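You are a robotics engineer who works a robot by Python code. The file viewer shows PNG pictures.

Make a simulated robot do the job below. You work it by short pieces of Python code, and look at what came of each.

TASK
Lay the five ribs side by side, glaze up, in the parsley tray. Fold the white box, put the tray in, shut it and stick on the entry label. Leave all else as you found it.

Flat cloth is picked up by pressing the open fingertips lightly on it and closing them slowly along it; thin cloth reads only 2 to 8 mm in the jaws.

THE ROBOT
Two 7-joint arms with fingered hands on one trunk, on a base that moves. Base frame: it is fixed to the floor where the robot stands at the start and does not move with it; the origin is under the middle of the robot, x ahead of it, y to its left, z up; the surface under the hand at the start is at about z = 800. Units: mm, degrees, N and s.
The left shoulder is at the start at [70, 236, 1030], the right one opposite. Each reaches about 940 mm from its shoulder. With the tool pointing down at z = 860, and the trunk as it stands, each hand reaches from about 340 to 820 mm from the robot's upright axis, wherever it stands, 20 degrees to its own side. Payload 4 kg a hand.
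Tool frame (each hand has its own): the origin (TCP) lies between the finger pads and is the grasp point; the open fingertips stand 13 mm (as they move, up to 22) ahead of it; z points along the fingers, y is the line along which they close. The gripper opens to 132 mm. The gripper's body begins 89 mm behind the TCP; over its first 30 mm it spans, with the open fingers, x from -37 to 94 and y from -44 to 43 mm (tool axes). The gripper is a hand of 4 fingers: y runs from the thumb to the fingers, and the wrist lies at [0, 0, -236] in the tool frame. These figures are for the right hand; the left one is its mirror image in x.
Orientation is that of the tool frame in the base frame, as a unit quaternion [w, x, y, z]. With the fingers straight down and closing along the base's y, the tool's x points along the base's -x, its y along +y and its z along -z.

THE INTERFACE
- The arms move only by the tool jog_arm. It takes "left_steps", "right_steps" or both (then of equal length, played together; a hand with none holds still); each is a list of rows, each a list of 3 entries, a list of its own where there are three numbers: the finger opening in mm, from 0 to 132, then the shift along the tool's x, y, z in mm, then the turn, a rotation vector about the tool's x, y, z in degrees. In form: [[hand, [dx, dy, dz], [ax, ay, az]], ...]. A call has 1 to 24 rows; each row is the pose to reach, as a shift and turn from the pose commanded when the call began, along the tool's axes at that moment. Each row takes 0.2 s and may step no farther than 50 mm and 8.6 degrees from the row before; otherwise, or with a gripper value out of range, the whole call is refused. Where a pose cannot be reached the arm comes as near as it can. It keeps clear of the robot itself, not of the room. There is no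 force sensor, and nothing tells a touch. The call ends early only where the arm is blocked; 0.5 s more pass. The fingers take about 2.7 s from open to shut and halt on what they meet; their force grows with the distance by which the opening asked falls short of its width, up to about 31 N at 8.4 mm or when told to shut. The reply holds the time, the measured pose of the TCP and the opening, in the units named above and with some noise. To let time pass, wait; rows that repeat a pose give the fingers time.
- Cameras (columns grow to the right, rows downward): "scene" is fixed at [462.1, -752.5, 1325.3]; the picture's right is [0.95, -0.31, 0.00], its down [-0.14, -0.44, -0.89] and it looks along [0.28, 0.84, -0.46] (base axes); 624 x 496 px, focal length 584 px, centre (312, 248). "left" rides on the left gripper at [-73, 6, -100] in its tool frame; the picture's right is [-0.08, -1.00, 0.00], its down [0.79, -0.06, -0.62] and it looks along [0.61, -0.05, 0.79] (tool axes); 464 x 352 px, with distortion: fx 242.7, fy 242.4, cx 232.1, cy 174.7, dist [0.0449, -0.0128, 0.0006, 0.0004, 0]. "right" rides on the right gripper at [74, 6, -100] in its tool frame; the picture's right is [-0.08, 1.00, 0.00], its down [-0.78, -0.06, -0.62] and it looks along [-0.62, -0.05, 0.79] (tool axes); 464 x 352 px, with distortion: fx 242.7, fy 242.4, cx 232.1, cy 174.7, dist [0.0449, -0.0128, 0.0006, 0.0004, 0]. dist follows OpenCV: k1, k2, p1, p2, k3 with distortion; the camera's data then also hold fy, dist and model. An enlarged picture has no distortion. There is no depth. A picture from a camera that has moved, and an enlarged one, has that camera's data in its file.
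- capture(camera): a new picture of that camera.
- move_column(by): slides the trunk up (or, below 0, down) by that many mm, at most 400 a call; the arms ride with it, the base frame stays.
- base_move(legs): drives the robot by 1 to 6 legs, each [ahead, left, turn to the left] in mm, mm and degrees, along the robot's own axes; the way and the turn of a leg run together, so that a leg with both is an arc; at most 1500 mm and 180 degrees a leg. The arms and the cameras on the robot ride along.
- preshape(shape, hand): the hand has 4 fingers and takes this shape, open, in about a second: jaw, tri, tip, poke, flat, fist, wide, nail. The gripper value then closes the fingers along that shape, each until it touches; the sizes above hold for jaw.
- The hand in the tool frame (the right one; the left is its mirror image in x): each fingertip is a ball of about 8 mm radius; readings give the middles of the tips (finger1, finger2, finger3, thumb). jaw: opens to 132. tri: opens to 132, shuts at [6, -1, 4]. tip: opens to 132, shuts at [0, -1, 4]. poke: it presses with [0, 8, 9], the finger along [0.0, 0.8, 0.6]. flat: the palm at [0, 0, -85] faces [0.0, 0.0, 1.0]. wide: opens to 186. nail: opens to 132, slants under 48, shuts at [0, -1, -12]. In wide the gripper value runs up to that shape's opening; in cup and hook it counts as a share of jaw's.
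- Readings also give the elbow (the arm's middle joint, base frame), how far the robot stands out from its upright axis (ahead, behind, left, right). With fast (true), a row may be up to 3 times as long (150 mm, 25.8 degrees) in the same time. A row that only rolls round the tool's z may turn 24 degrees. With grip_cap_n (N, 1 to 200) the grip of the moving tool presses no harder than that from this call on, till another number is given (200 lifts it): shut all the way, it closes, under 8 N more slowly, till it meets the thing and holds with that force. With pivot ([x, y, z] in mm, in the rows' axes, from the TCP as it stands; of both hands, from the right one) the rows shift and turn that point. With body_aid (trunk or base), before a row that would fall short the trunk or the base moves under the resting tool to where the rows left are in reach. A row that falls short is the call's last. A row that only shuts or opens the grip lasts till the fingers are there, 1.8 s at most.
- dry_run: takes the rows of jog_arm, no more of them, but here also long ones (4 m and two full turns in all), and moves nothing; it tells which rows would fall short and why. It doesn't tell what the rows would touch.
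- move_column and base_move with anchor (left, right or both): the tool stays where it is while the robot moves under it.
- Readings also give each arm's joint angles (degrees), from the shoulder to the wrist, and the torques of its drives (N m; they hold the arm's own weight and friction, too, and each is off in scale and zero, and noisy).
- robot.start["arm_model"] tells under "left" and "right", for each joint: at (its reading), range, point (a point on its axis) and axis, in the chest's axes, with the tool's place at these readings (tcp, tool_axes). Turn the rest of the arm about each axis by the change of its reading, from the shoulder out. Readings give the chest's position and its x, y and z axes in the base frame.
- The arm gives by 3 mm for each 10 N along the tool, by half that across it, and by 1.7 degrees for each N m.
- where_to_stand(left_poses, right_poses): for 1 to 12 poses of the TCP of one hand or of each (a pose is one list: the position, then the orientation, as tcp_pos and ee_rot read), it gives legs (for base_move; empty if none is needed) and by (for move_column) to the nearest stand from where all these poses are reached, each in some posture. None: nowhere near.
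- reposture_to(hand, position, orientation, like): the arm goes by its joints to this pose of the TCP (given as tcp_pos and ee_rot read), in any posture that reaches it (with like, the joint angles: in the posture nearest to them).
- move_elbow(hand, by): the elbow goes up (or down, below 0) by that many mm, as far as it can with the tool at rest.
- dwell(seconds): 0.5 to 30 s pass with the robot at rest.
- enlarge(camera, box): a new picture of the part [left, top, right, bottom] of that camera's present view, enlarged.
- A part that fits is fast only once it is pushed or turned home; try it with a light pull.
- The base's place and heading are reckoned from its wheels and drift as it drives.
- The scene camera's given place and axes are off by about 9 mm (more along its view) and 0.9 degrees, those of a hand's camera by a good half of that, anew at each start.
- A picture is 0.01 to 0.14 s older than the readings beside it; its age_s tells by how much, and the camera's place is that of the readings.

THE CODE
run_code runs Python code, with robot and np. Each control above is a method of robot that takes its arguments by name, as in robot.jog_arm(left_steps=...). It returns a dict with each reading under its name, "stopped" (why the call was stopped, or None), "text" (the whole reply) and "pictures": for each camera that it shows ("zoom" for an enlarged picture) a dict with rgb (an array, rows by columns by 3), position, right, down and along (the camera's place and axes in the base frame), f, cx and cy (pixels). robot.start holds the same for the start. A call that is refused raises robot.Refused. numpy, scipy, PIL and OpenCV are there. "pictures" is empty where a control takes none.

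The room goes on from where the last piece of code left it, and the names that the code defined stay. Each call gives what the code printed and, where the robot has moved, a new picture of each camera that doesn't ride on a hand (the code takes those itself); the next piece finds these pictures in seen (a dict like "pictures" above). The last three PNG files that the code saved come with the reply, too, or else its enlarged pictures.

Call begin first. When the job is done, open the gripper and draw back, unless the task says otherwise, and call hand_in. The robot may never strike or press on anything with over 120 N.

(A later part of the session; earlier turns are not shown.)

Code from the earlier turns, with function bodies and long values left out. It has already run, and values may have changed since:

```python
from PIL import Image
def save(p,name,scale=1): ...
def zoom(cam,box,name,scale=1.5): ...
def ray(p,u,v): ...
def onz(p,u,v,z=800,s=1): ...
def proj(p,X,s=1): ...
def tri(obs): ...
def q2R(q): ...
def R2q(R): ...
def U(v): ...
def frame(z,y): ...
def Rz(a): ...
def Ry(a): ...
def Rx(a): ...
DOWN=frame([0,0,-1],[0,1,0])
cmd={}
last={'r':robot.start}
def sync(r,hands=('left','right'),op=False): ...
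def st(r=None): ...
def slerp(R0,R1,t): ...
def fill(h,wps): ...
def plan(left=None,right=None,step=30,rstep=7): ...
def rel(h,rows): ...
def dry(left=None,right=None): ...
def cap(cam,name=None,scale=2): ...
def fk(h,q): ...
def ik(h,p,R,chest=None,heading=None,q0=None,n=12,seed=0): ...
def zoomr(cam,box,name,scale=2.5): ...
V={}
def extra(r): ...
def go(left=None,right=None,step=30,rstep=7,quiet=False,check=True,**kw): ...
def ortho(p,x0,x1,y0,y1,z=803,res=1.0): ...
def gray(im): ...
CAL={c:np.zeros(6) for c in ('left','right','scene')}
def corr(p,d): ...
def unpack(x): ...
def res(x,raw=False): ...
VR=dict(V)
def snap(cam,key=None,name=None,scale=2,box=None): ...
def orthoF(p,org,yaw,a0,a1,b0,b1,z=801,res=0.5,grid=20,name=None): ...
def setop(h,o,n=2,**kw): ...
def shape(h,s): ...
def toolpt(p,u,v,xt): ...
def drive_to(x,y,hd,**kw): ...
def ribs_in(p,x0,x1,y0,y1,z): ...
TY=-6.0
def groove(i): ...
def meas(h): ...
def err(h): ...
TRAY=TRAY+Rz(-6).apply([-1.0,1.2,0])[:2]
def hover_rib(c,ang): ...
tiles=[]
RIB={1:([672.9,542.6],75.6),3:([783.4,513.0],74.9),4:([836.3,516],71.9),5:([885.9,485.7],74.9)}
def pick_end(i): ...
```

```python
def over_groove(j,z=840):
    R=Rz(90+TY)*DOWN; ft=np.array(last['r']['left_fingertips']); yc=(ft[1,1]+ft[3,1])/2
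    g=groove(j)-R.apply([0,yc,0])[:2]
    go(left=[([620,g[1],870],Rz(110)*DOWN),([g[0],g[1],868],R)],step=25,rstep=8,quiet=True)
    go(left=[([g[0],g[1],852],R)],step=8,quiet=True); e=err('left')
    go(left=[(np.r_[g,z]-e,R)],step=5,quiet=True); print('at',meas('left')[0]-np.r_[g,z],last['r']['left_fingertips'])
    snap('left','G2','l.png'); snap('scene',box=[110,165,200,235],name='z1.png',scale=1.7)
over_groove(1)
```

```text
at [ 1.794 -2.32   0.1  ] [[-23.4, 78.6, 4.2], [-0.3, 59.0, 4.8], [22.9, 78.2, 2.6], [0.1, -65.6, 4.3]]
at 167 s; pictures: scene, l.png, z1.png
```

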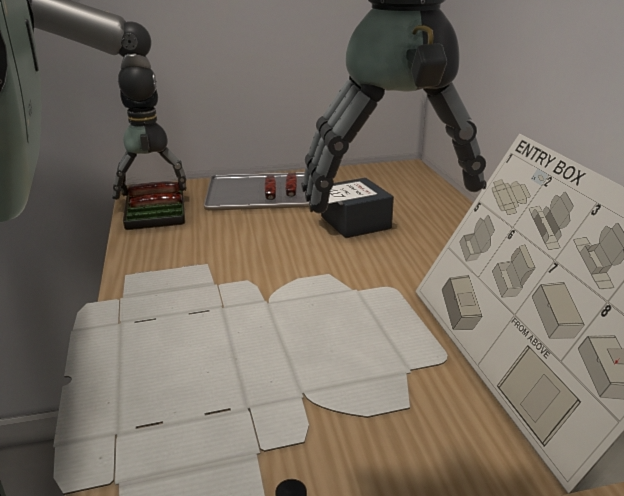

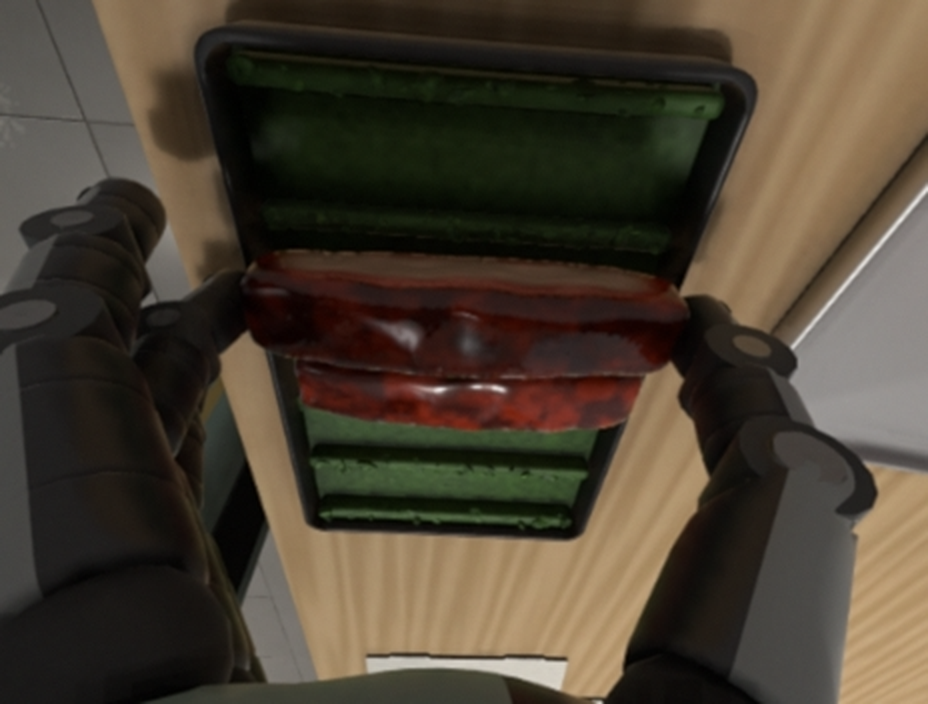

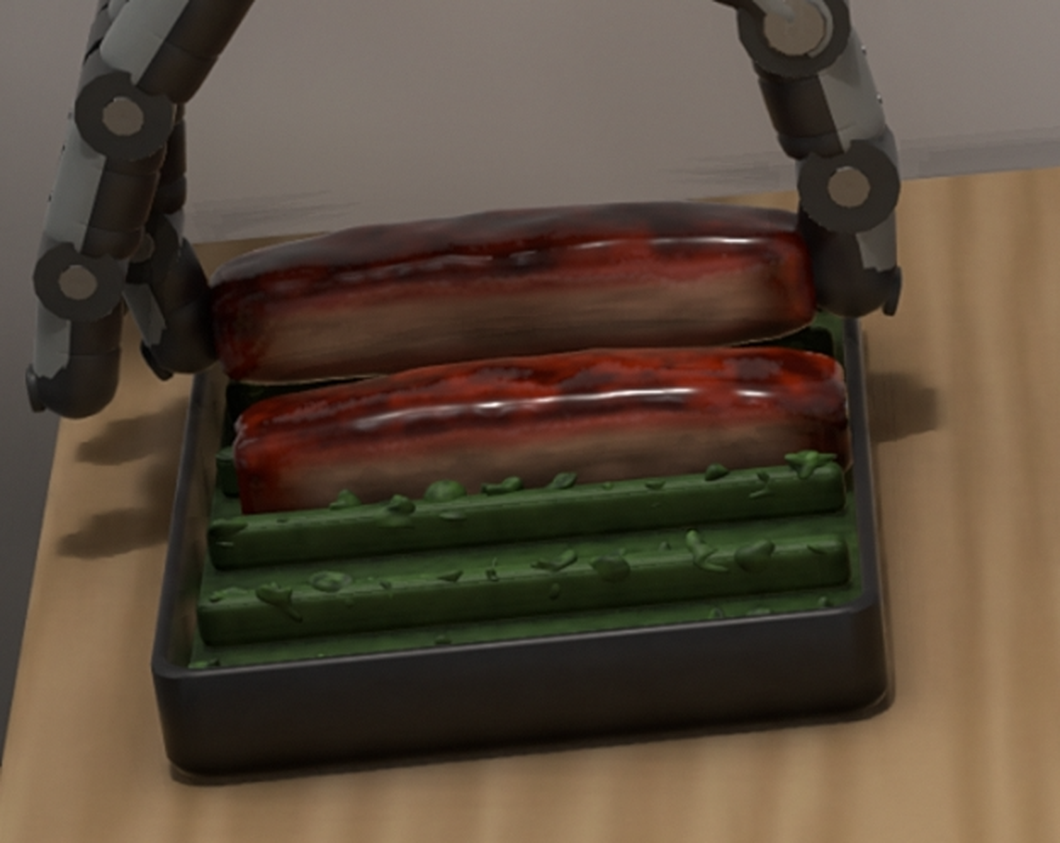

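```python
def rel_view(p,z=822):
    # TCP implied by the picture's own pose
    R=cmd['left'][1]; tcp=p['position']-R.apply(CAMOFF['left'])
    ft=np.array(last['r']['left_fingertips']); yc=(ft[1,1]+ft[3,1])/2; c=tcp+R.apply([0,yc,0])
    return orthoF(p,c,TY,-80,80,-130,90,z=z,res=0.2,grid=5,name='o1.png')
CAMOFF={}
for h in ('left','right'):
    a=[VR[k]['R'].inv().apply(corr(VR[k],CAL[h])['position']-VR[k]['tcp']) for k in VR if VR[k]['cam']==h and 'R' in VR[k]]
    CAMOFF[h]=np.median(a,0); print(h,CAMOFF[h],np.std(a,0))
rel_view(V['G2']);
```

```text
left [ -75.172    2.772 -104.967] [1.05  0.82  0.883]
right [ 78.48    6.898 -98.786] [0.915 1.455 0.526]
at 167 s; pictures: o1.png
```

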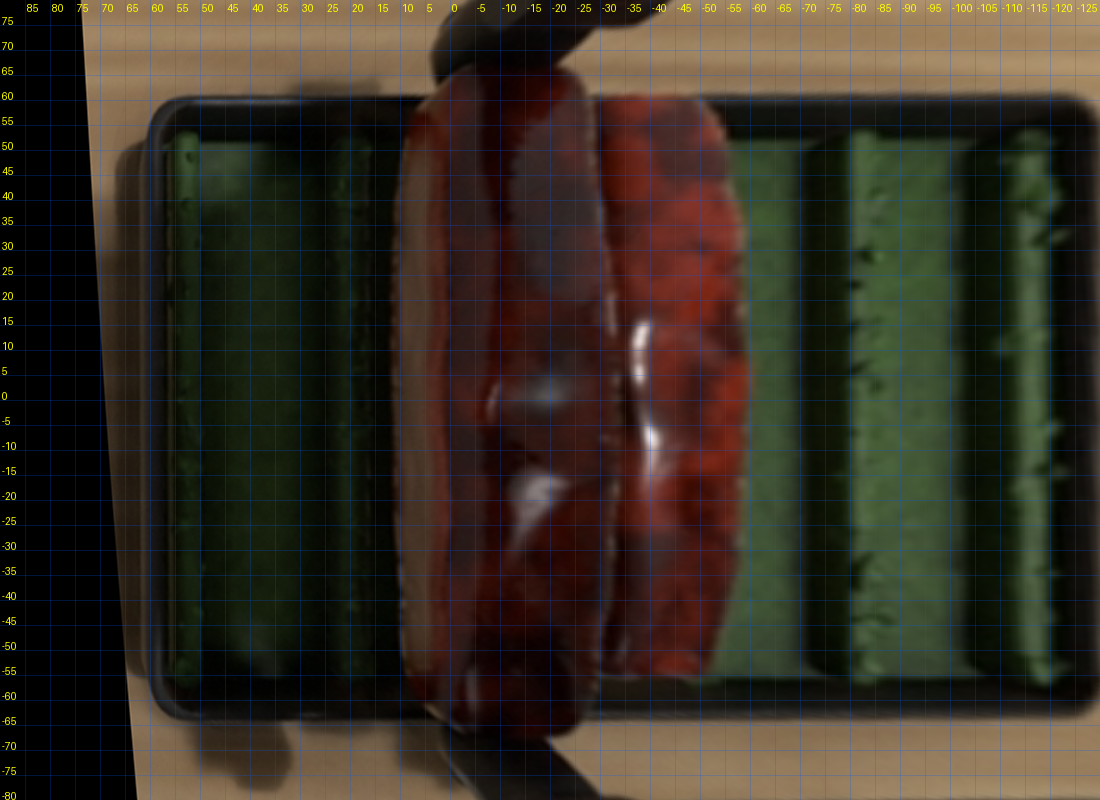

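```python
def release_rib(d=(0,0)):
    go(left=[(cmd['left'][0]+[d[0],d[1],-4.5],None)],step=2.5,quiet=True)
    setop('left',120,3)
    go(left=[(cmd['left'][0]+[0,0,35],None,126)],step=12,quiet=True)
    snap('left','G3','l.png'); snap('scene',box=[110,165,200,235],name='z1.png',scale=1.7)
release_rib()
```

```text
at 170 s; pictures: scene, l.png, z1.png
```

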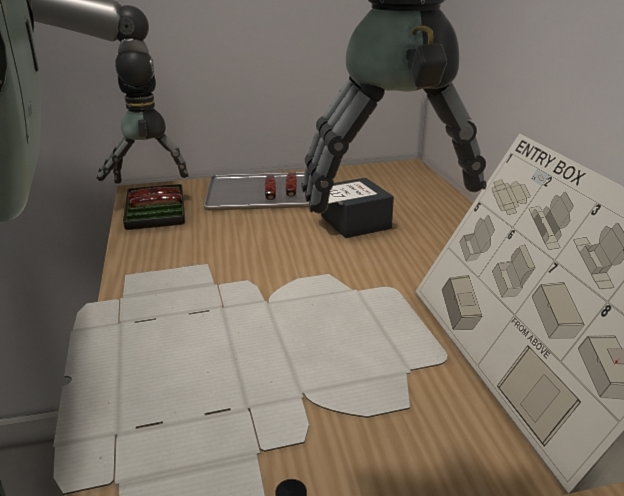

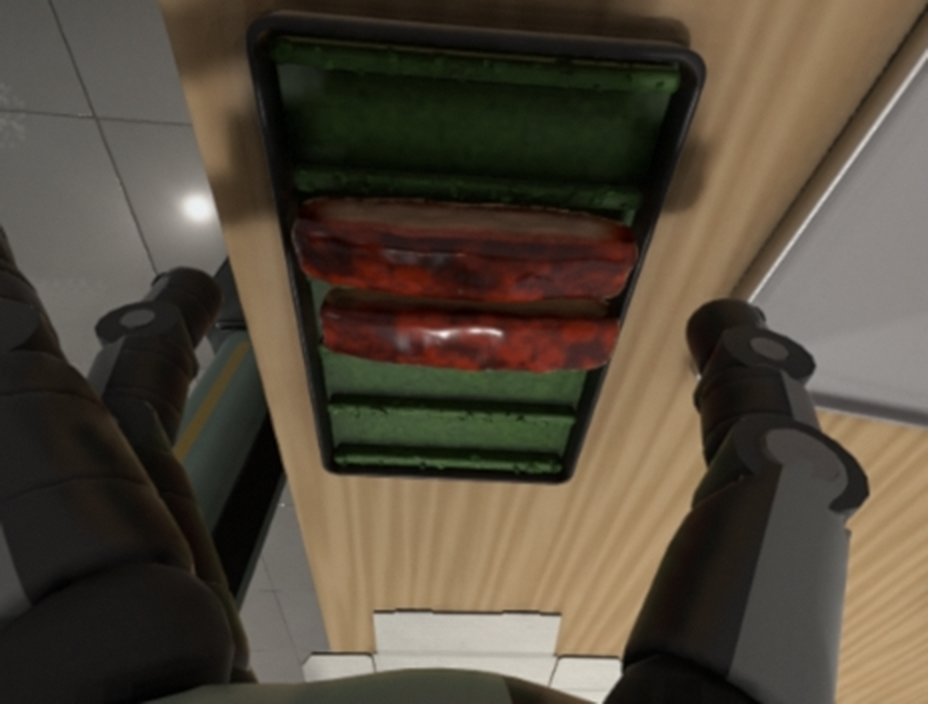

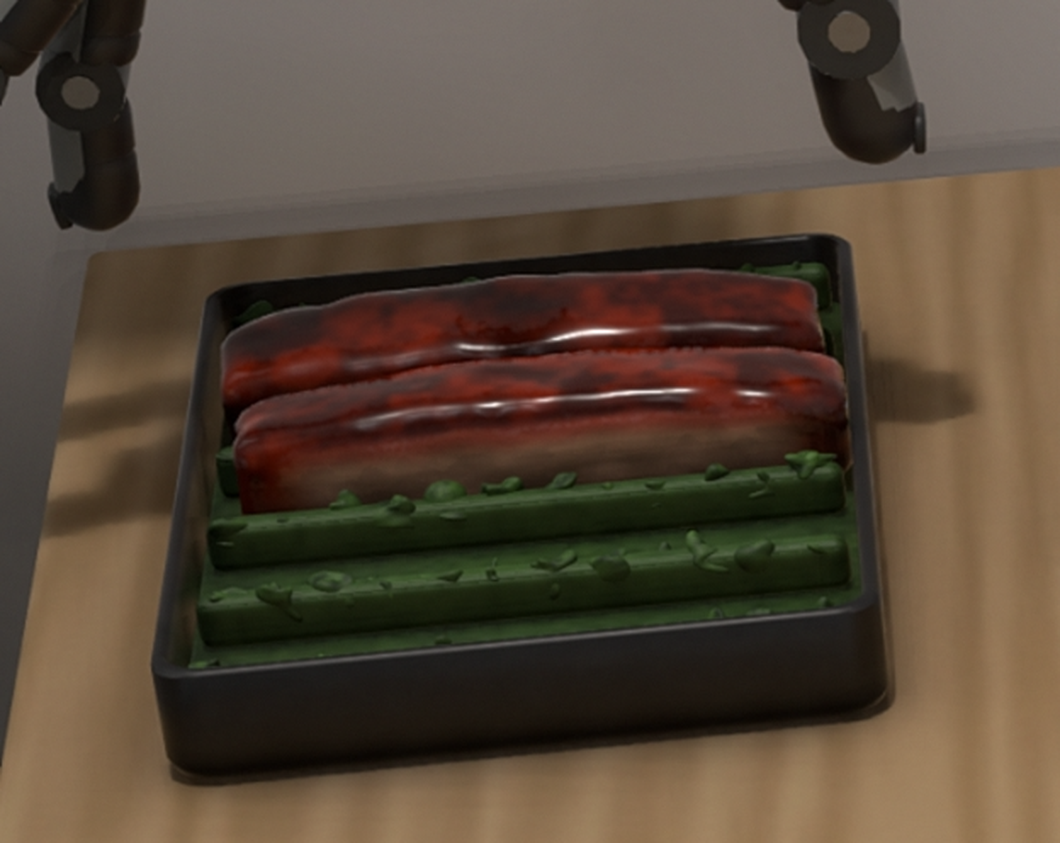

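```python
go(left=[([620,530,875],Rz(120)*DOWN)],rstep=8.5,quiet=True)
pick_end(3); over_groove(2); rel_view(V['G2']);
```

```text
at [-1.439  0.265 -0.5  ]
108.5 [[-23.4, 88.1, 0.5], [-0.5, 61.2, 6.7], [23.2, 85.8, 0.0], [-0.3, -62.9, 4.3]]
111.5 [[-23.3, 83.7, 1.6], [-0.5, 61.2, 6.7], [23.0, 89.1, -1.0], [-0.3, -63.6, 3.6]]
at [ 0.646  2.66  -1.   ] [[-23.3, 83.7, 1.6], [-0.5, 61.2, 6.7], [23.0, 89.1, -1.0], [-0.3, -63.6, 3.6]]
at 186 s; pictures: scene, l.png, z1.png, o1.png
```

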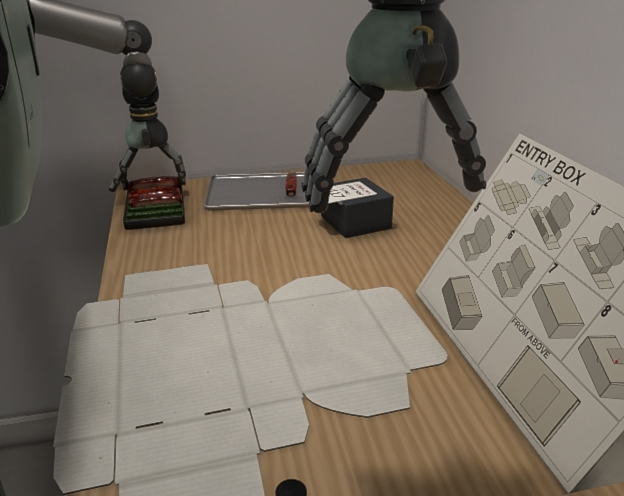

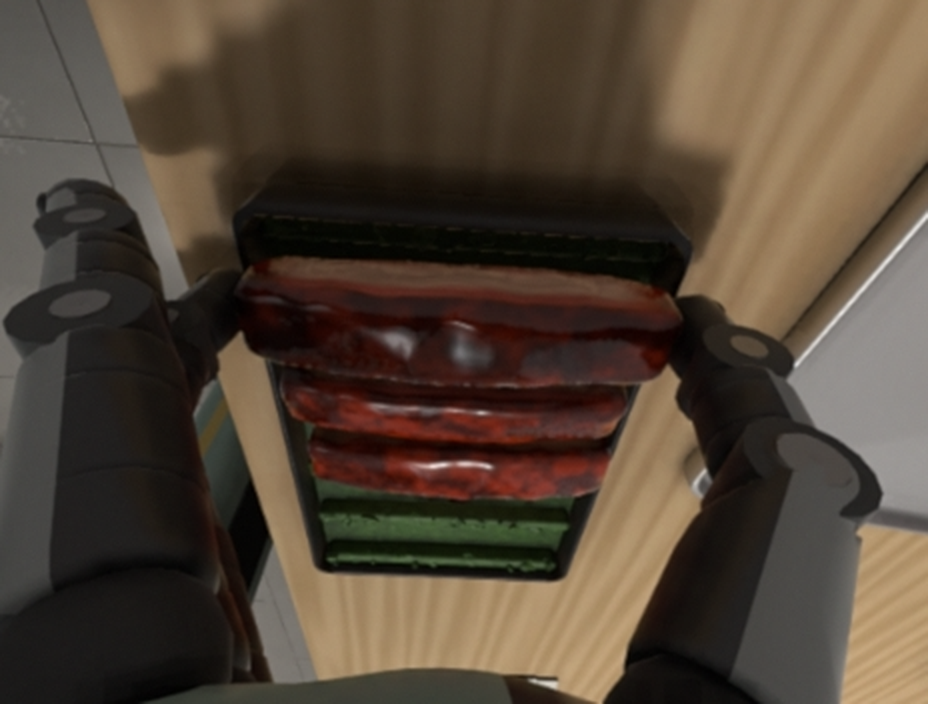

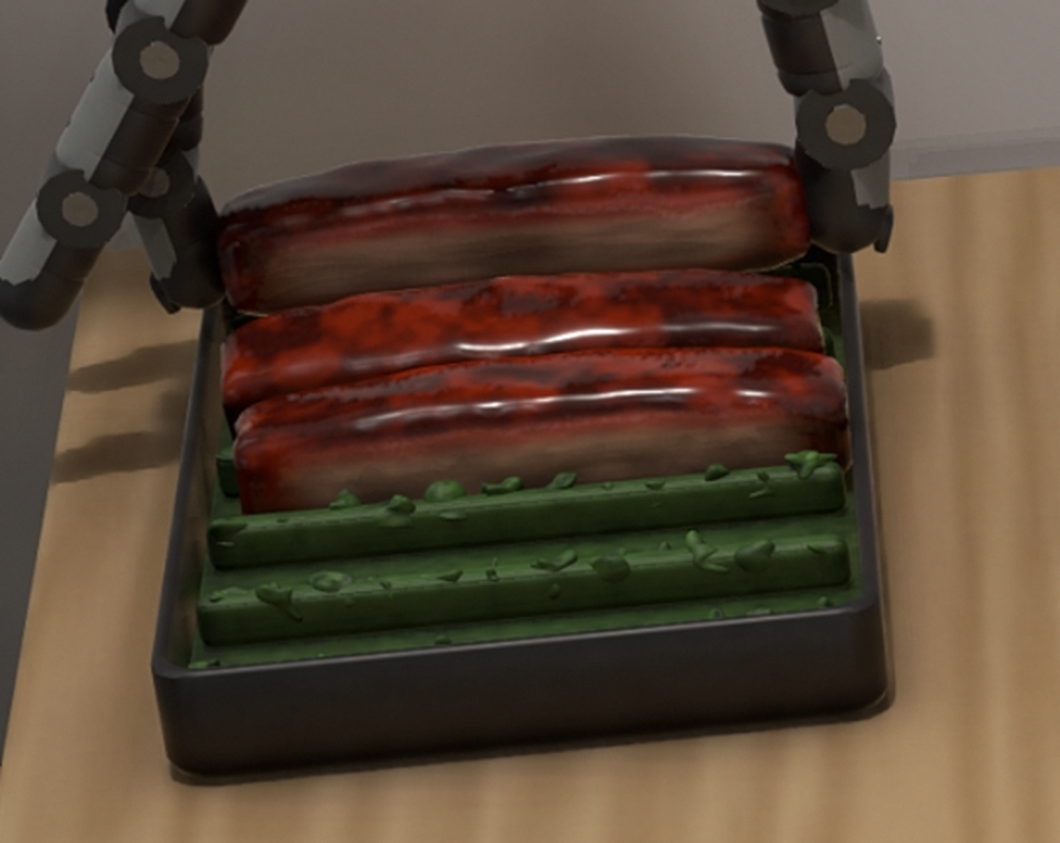

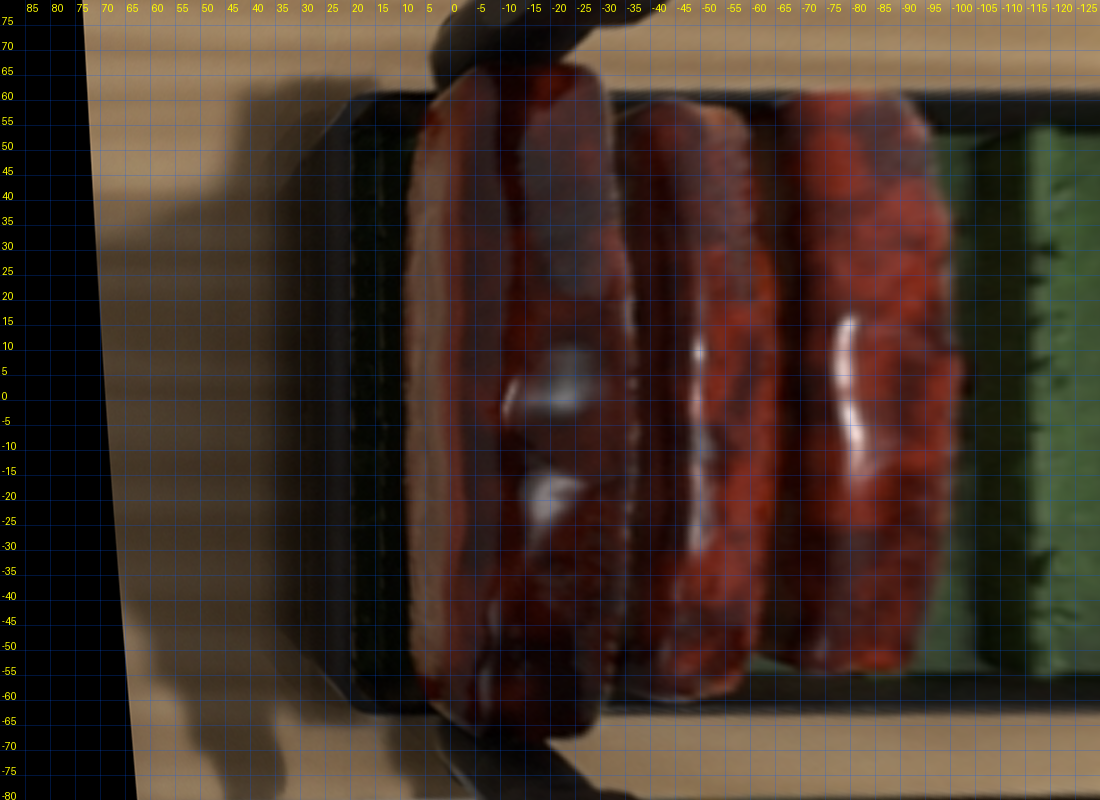

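```python
release_rib((0,1)); Image.open('z1.png').save('z0.png')
go(left=[([620,540,875],Rz(120)*DOWN)],rstep=8.5,quiet=True)
pick_end(4); over_groove(-1); rel_view(V['G2']); Image.open('z0.png').save('z00.png')
```

```text
at [-0.589 -0.149  0.2  ]
109.1 [[-22.5, 87.7, 0.1], [0.3, 62.5, 6.1], [23.2, 89.8, -0.6], [-0.1, -64.5, 4.5]]
112.7 [[-23.7, 81.6, 2.2], [-0.6, 61.2, 6.7], [23.3, 83.2, 2.0], [-0.1, -64.5, 4.5]]
at [-0.031  0.238 -1.   ] [[-23.7, 81.6, 2.2], [-0.6, 61.2, 6.7], [23.3, 83.2, 2.0], [-0.1, -64.5, 4.5]]
at 205 s; pictures: scene, z1.png, o1.png, z00.png
```

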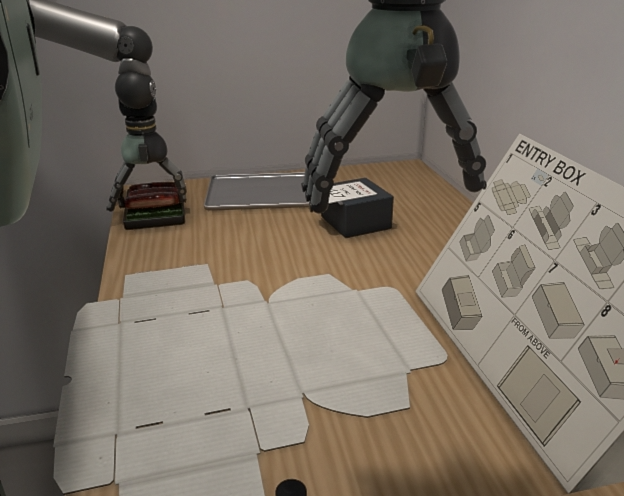

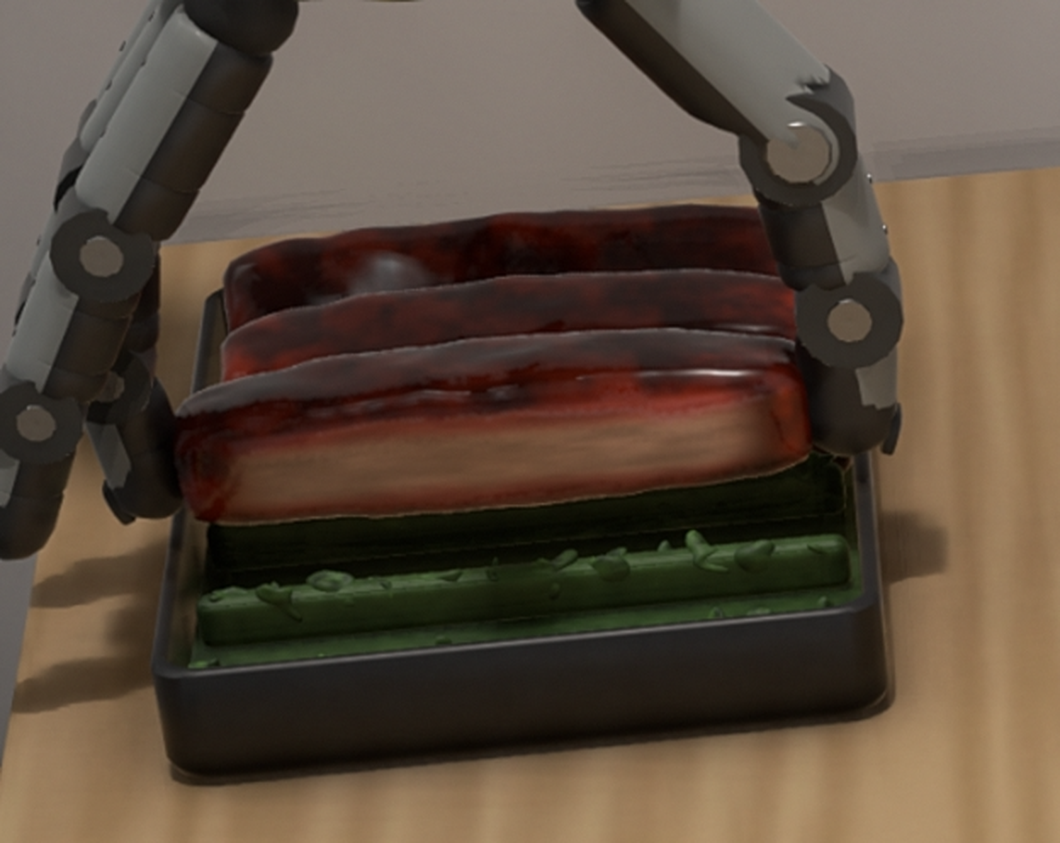

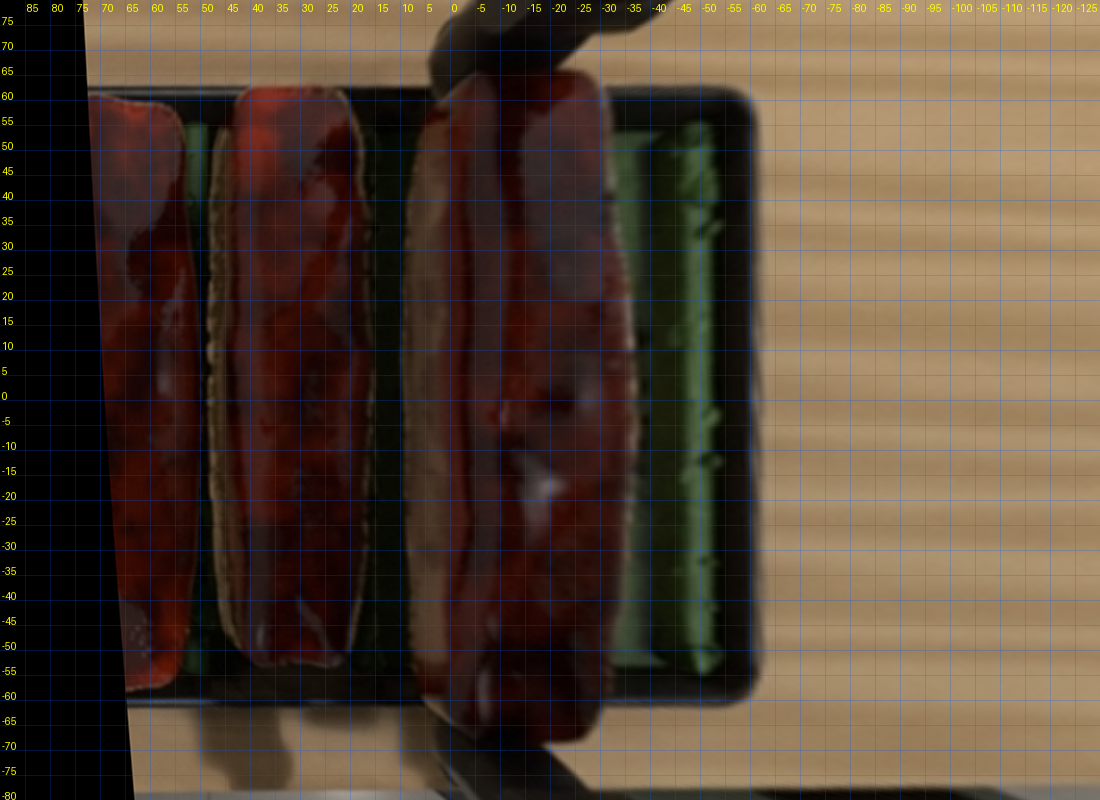

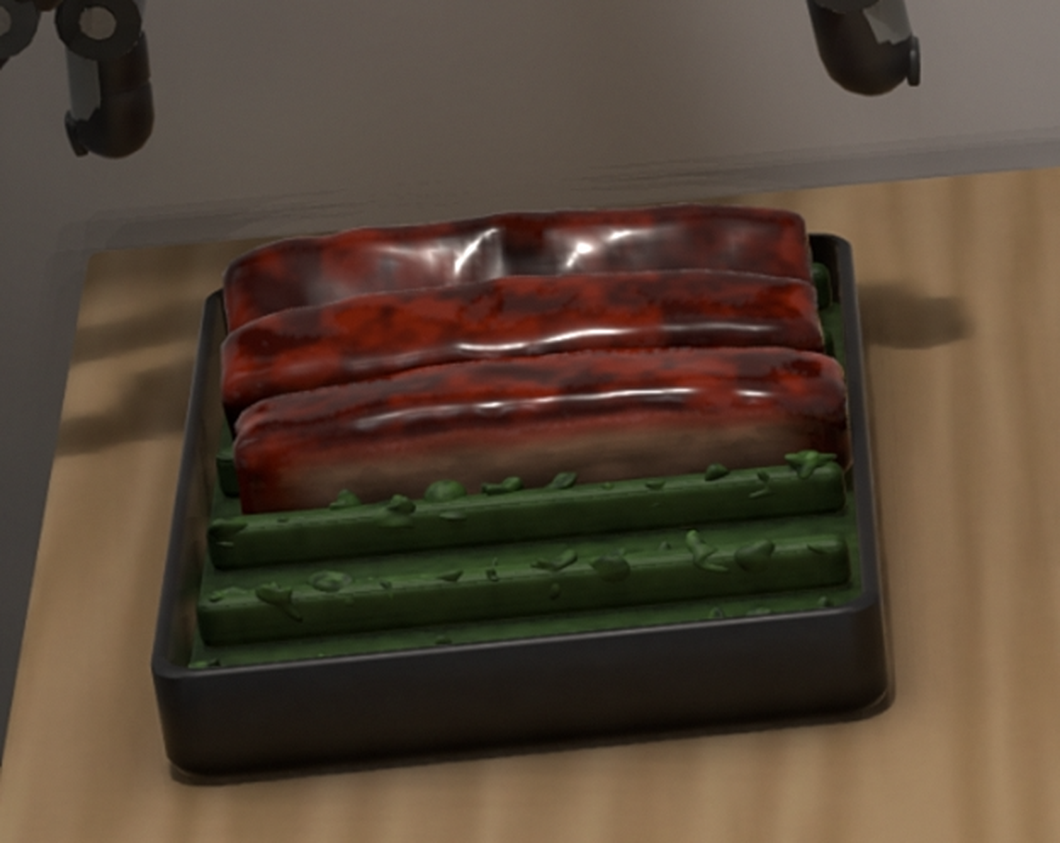

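```python
release_rib((1.2,0))
g=groove(1); go(left=[([560,g[1],880],Rz(130)*DOWN),([g[0]+5,g[1]+20,880],Rz(174)*DOWN)],rstep=8.5,quiet=True)
p=snap('left','G4','l.png'); orthoF(p,TRAY,-6,-80,80,-110,110,z=826,res=0.2,grid=10,name='o1.png');
```

```text
at 212 s; pictures: scene, z1.png, l.png, o1.png
```

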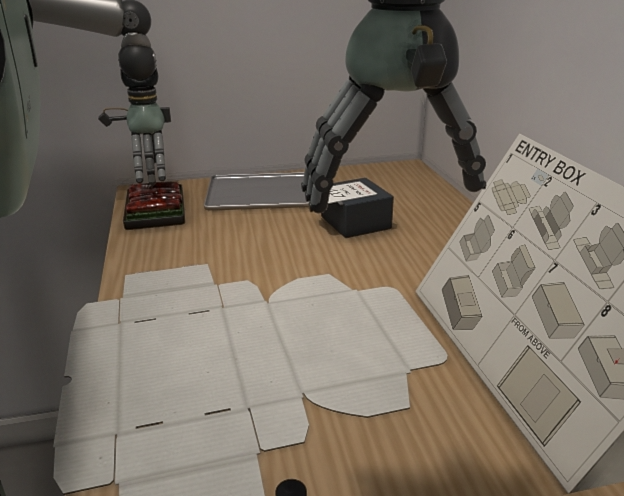

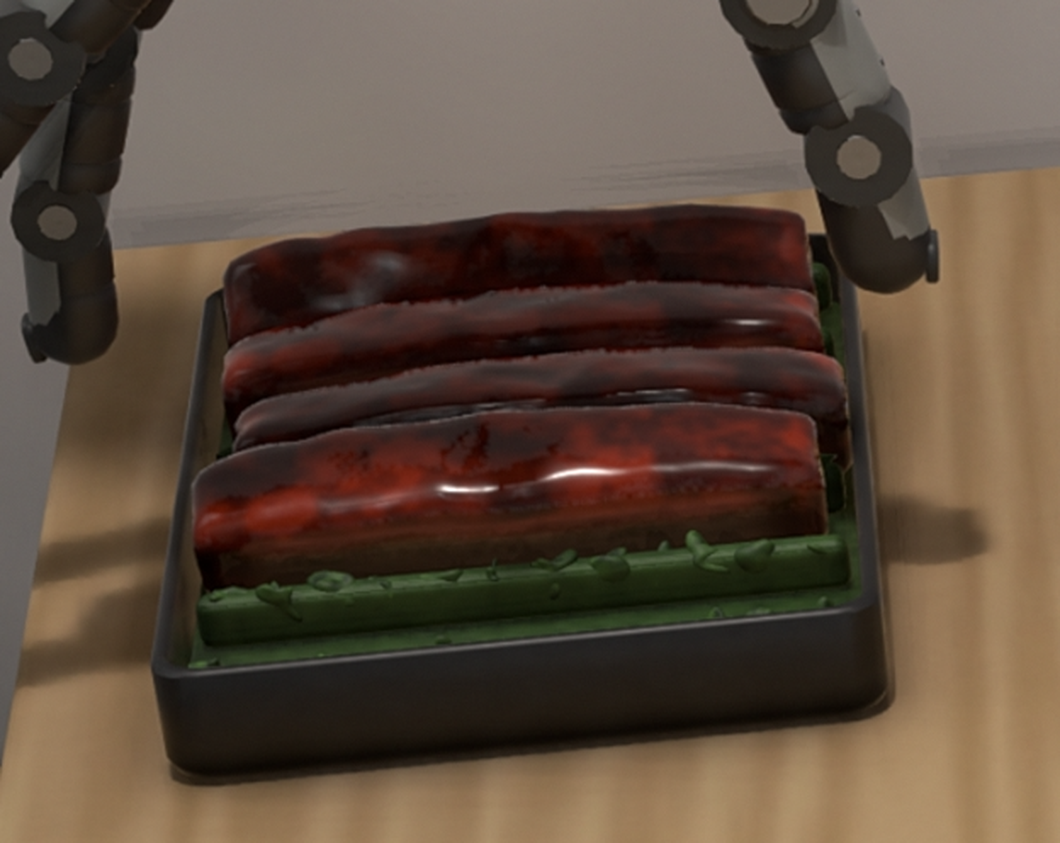

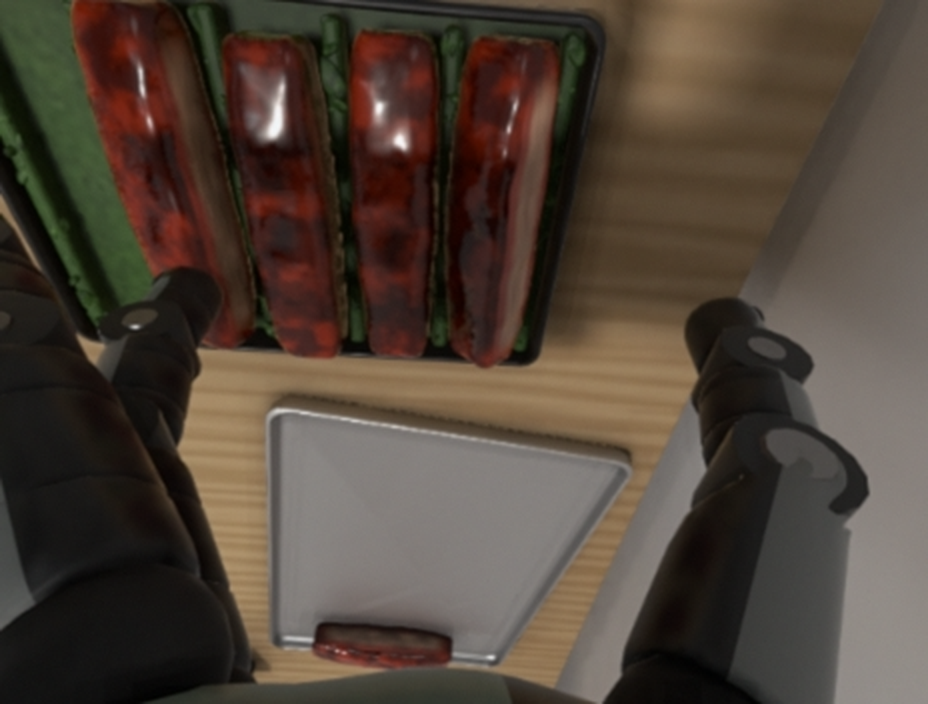

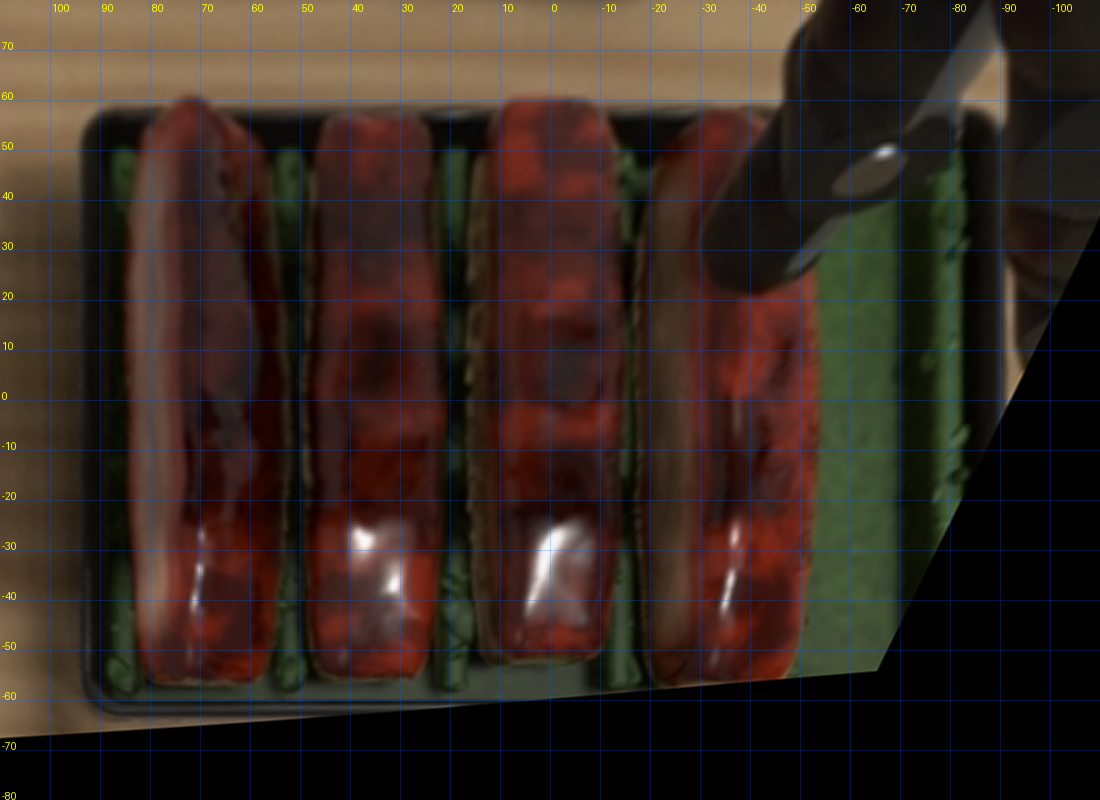

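```python
def T(a,b,z): return np.r_[TRAY+Rz(TY).apply([a,b,0])[:2],z]
R=Rz(84)*DOWN
go(left=[(T(0,50,880),R,30)],rstep=8.5,quiet=True); setop('left',20,3)
go(left=[(T(0,66,862),R)],step=8,quiet=True); e=err('left'); print(e)
go(left=[(T(0,68,850.5)-e,R),(T(0,73,847)-e,R),(T(0,78,842.5)-e,R)],step=2.5); 
snap('scene',box=[110,165,200,235],name='z0.png',scale=1.7)
go(left=[(T(0,78,870),R)],step=10,quiet=True)
snap('scene',box=[110,165,200,235],name='z1.png',scale=1.7); snap('left',None,'l.png');
```

```text
[-0.23   1.164 -1.   ]
left [524.8 579.1 851.7] err [ 1.7 -3.1  8.2] rerr [-0.3 -0.7 -0.5] open 19.2 q [72, 105, -93, 110, -68, -2, -92] elb [257, 580, 1271]
right [ 696.1 -302.7 1130.2] err [-0.6 -2.8  0.2] rerr [-0.  -0.2 -0. ] open 131.8 q [150, 47, -135, 116, -78, 35, -23] elb [459, -477, 1461]
t 220.0 base [243.5, 2.0, 0.3] chest [243.5, -2.3, 1253.4]
at 221 s; pictures: scene, z0.png, z1.png, l.png
```

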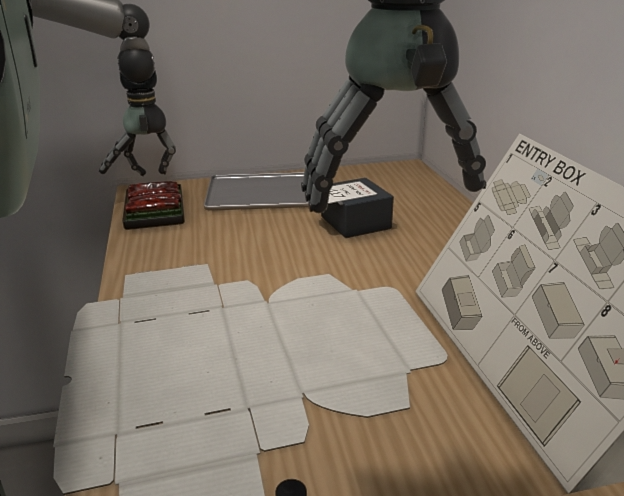

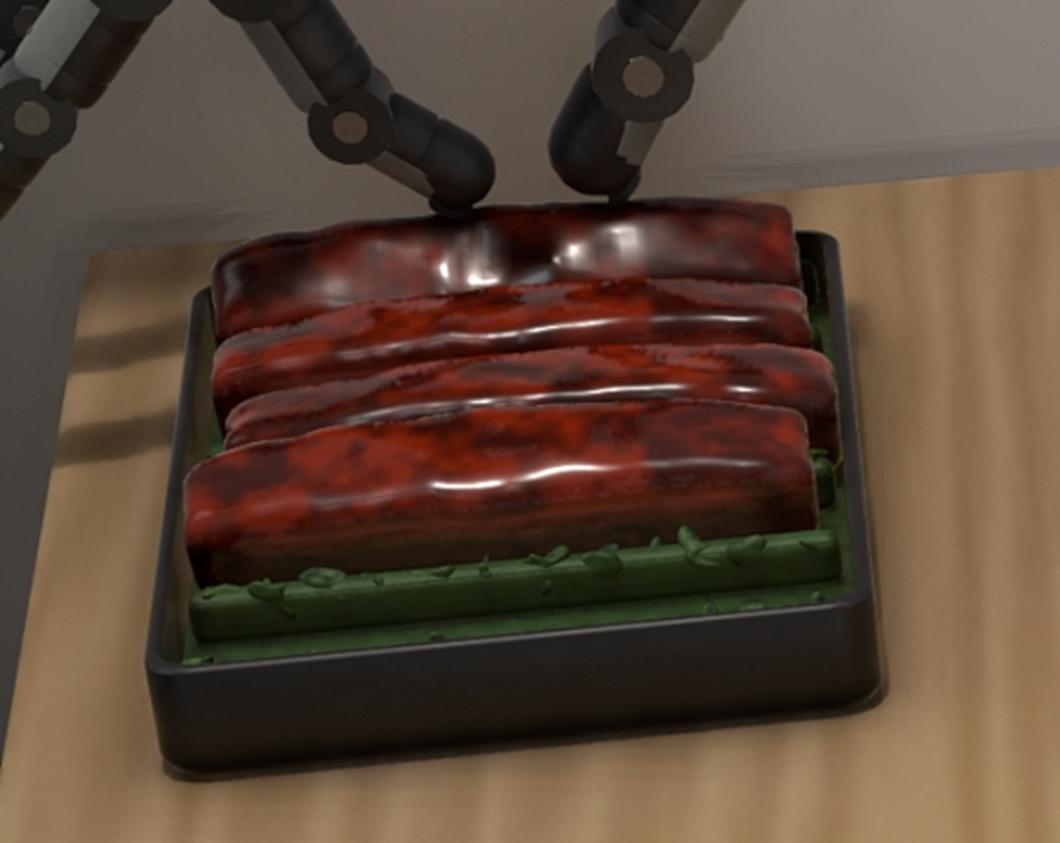

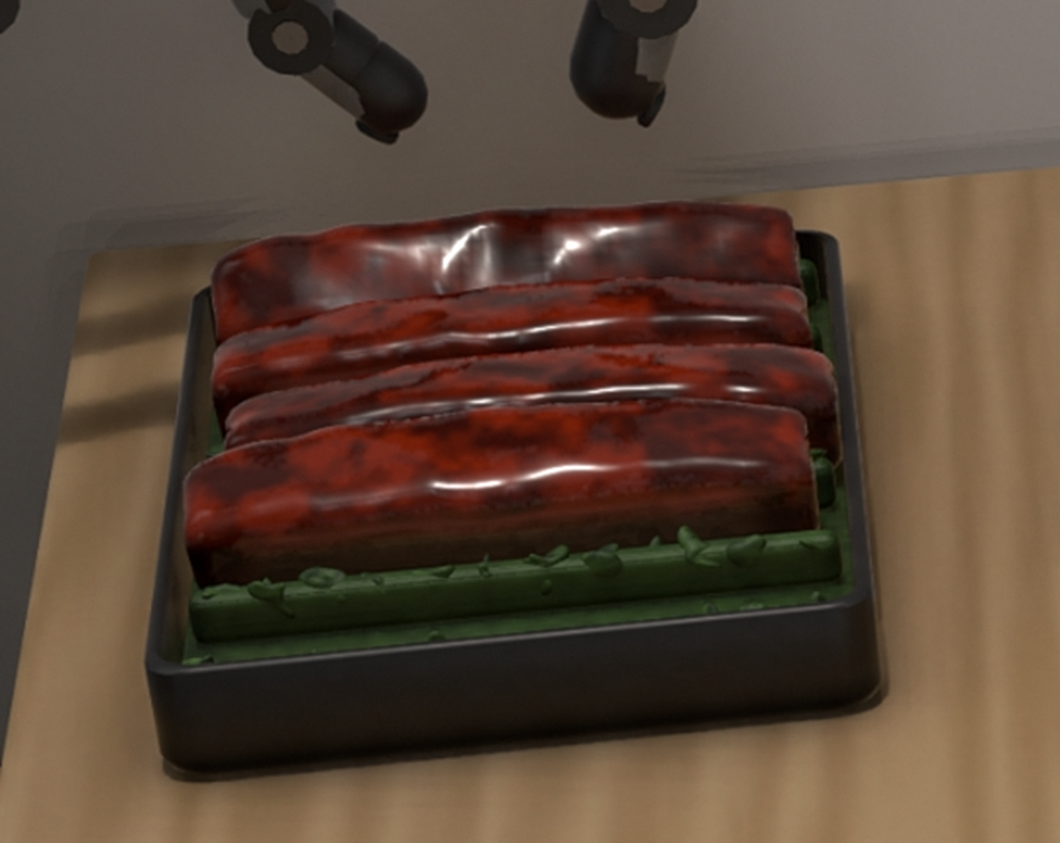

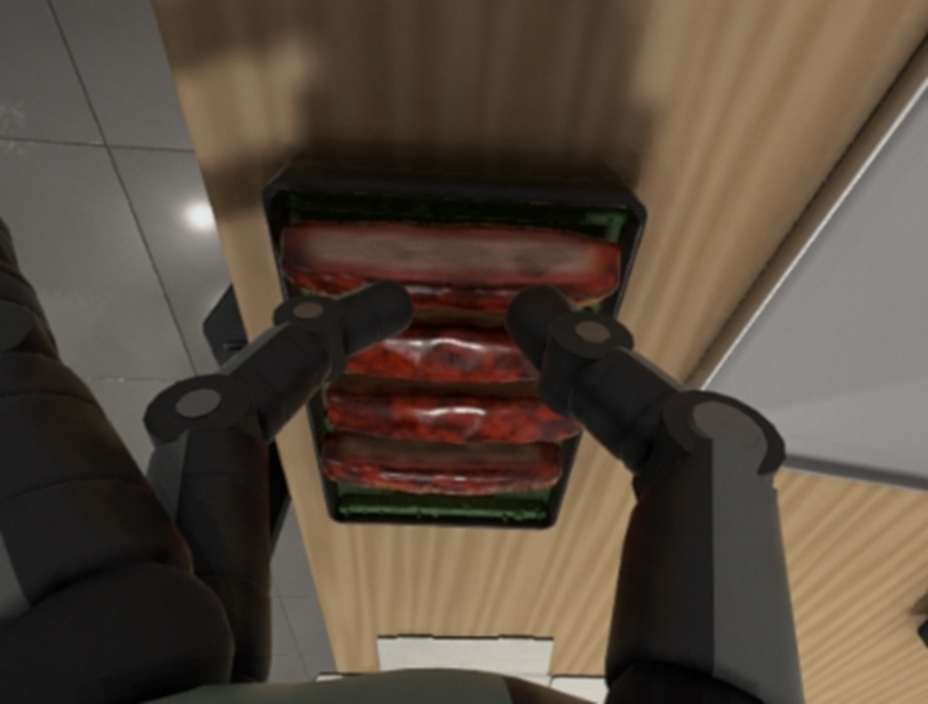

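```python
TRAY=TRAY+np.array([-2,1.0])
setop('left',126,3)
go(left=[(T(-1.5,70,852),R)],step=8,quiet=True); e=err('left'); print(e)
go(left=[(T(-1.5,70,835.7)-e,R)],step=4)
snap('scene',box=[110,165,200,235],name='z0.png',scale=1.7)
r=setop('left',98,3,grip_cap_n=8); print(r['left_opening'],r['left_fingertips'])
go(left=[(cmd['left'][0]+[0,0,25],R)],step=4,quiet=True); print(last['r']['left_opening'])
snap('scene',box=[110,165,200,235],name='z1.png',scale=1.7); snap('left','G5','l.png');
```

```text
[-0.456  1.129 -1.2  ]
left [517.6 576.  834.6] err [-1.4  0.6 -2.3] rerr [-0.1  0.1 -0.3] open 125.1 q [69, 104, -94, 111, -65, -4, -91] elb [261, 579, 1269]
right [ 697.6 -299.2 1130.6] err [0.9 0.7 0.6] rerr [-0.2 -0.1 -0. ] open 131.8 q [150, 47, -135, 116, -78, 35, -23] elb [459, -477, 1461]
t 225.9 base [243.6, 2.1, 0.3] chest [246.5, 1.6, 1252.1]
109.4 [[-22.5, 85.5, -0.1], [0.5, 60.5, 6.1], [23.2, 85.0, 1.3], [-0.5, -63.8, 4.0]]
111.8
at 229 s; pictures: scene, z0.png, z1.png, l.png
```

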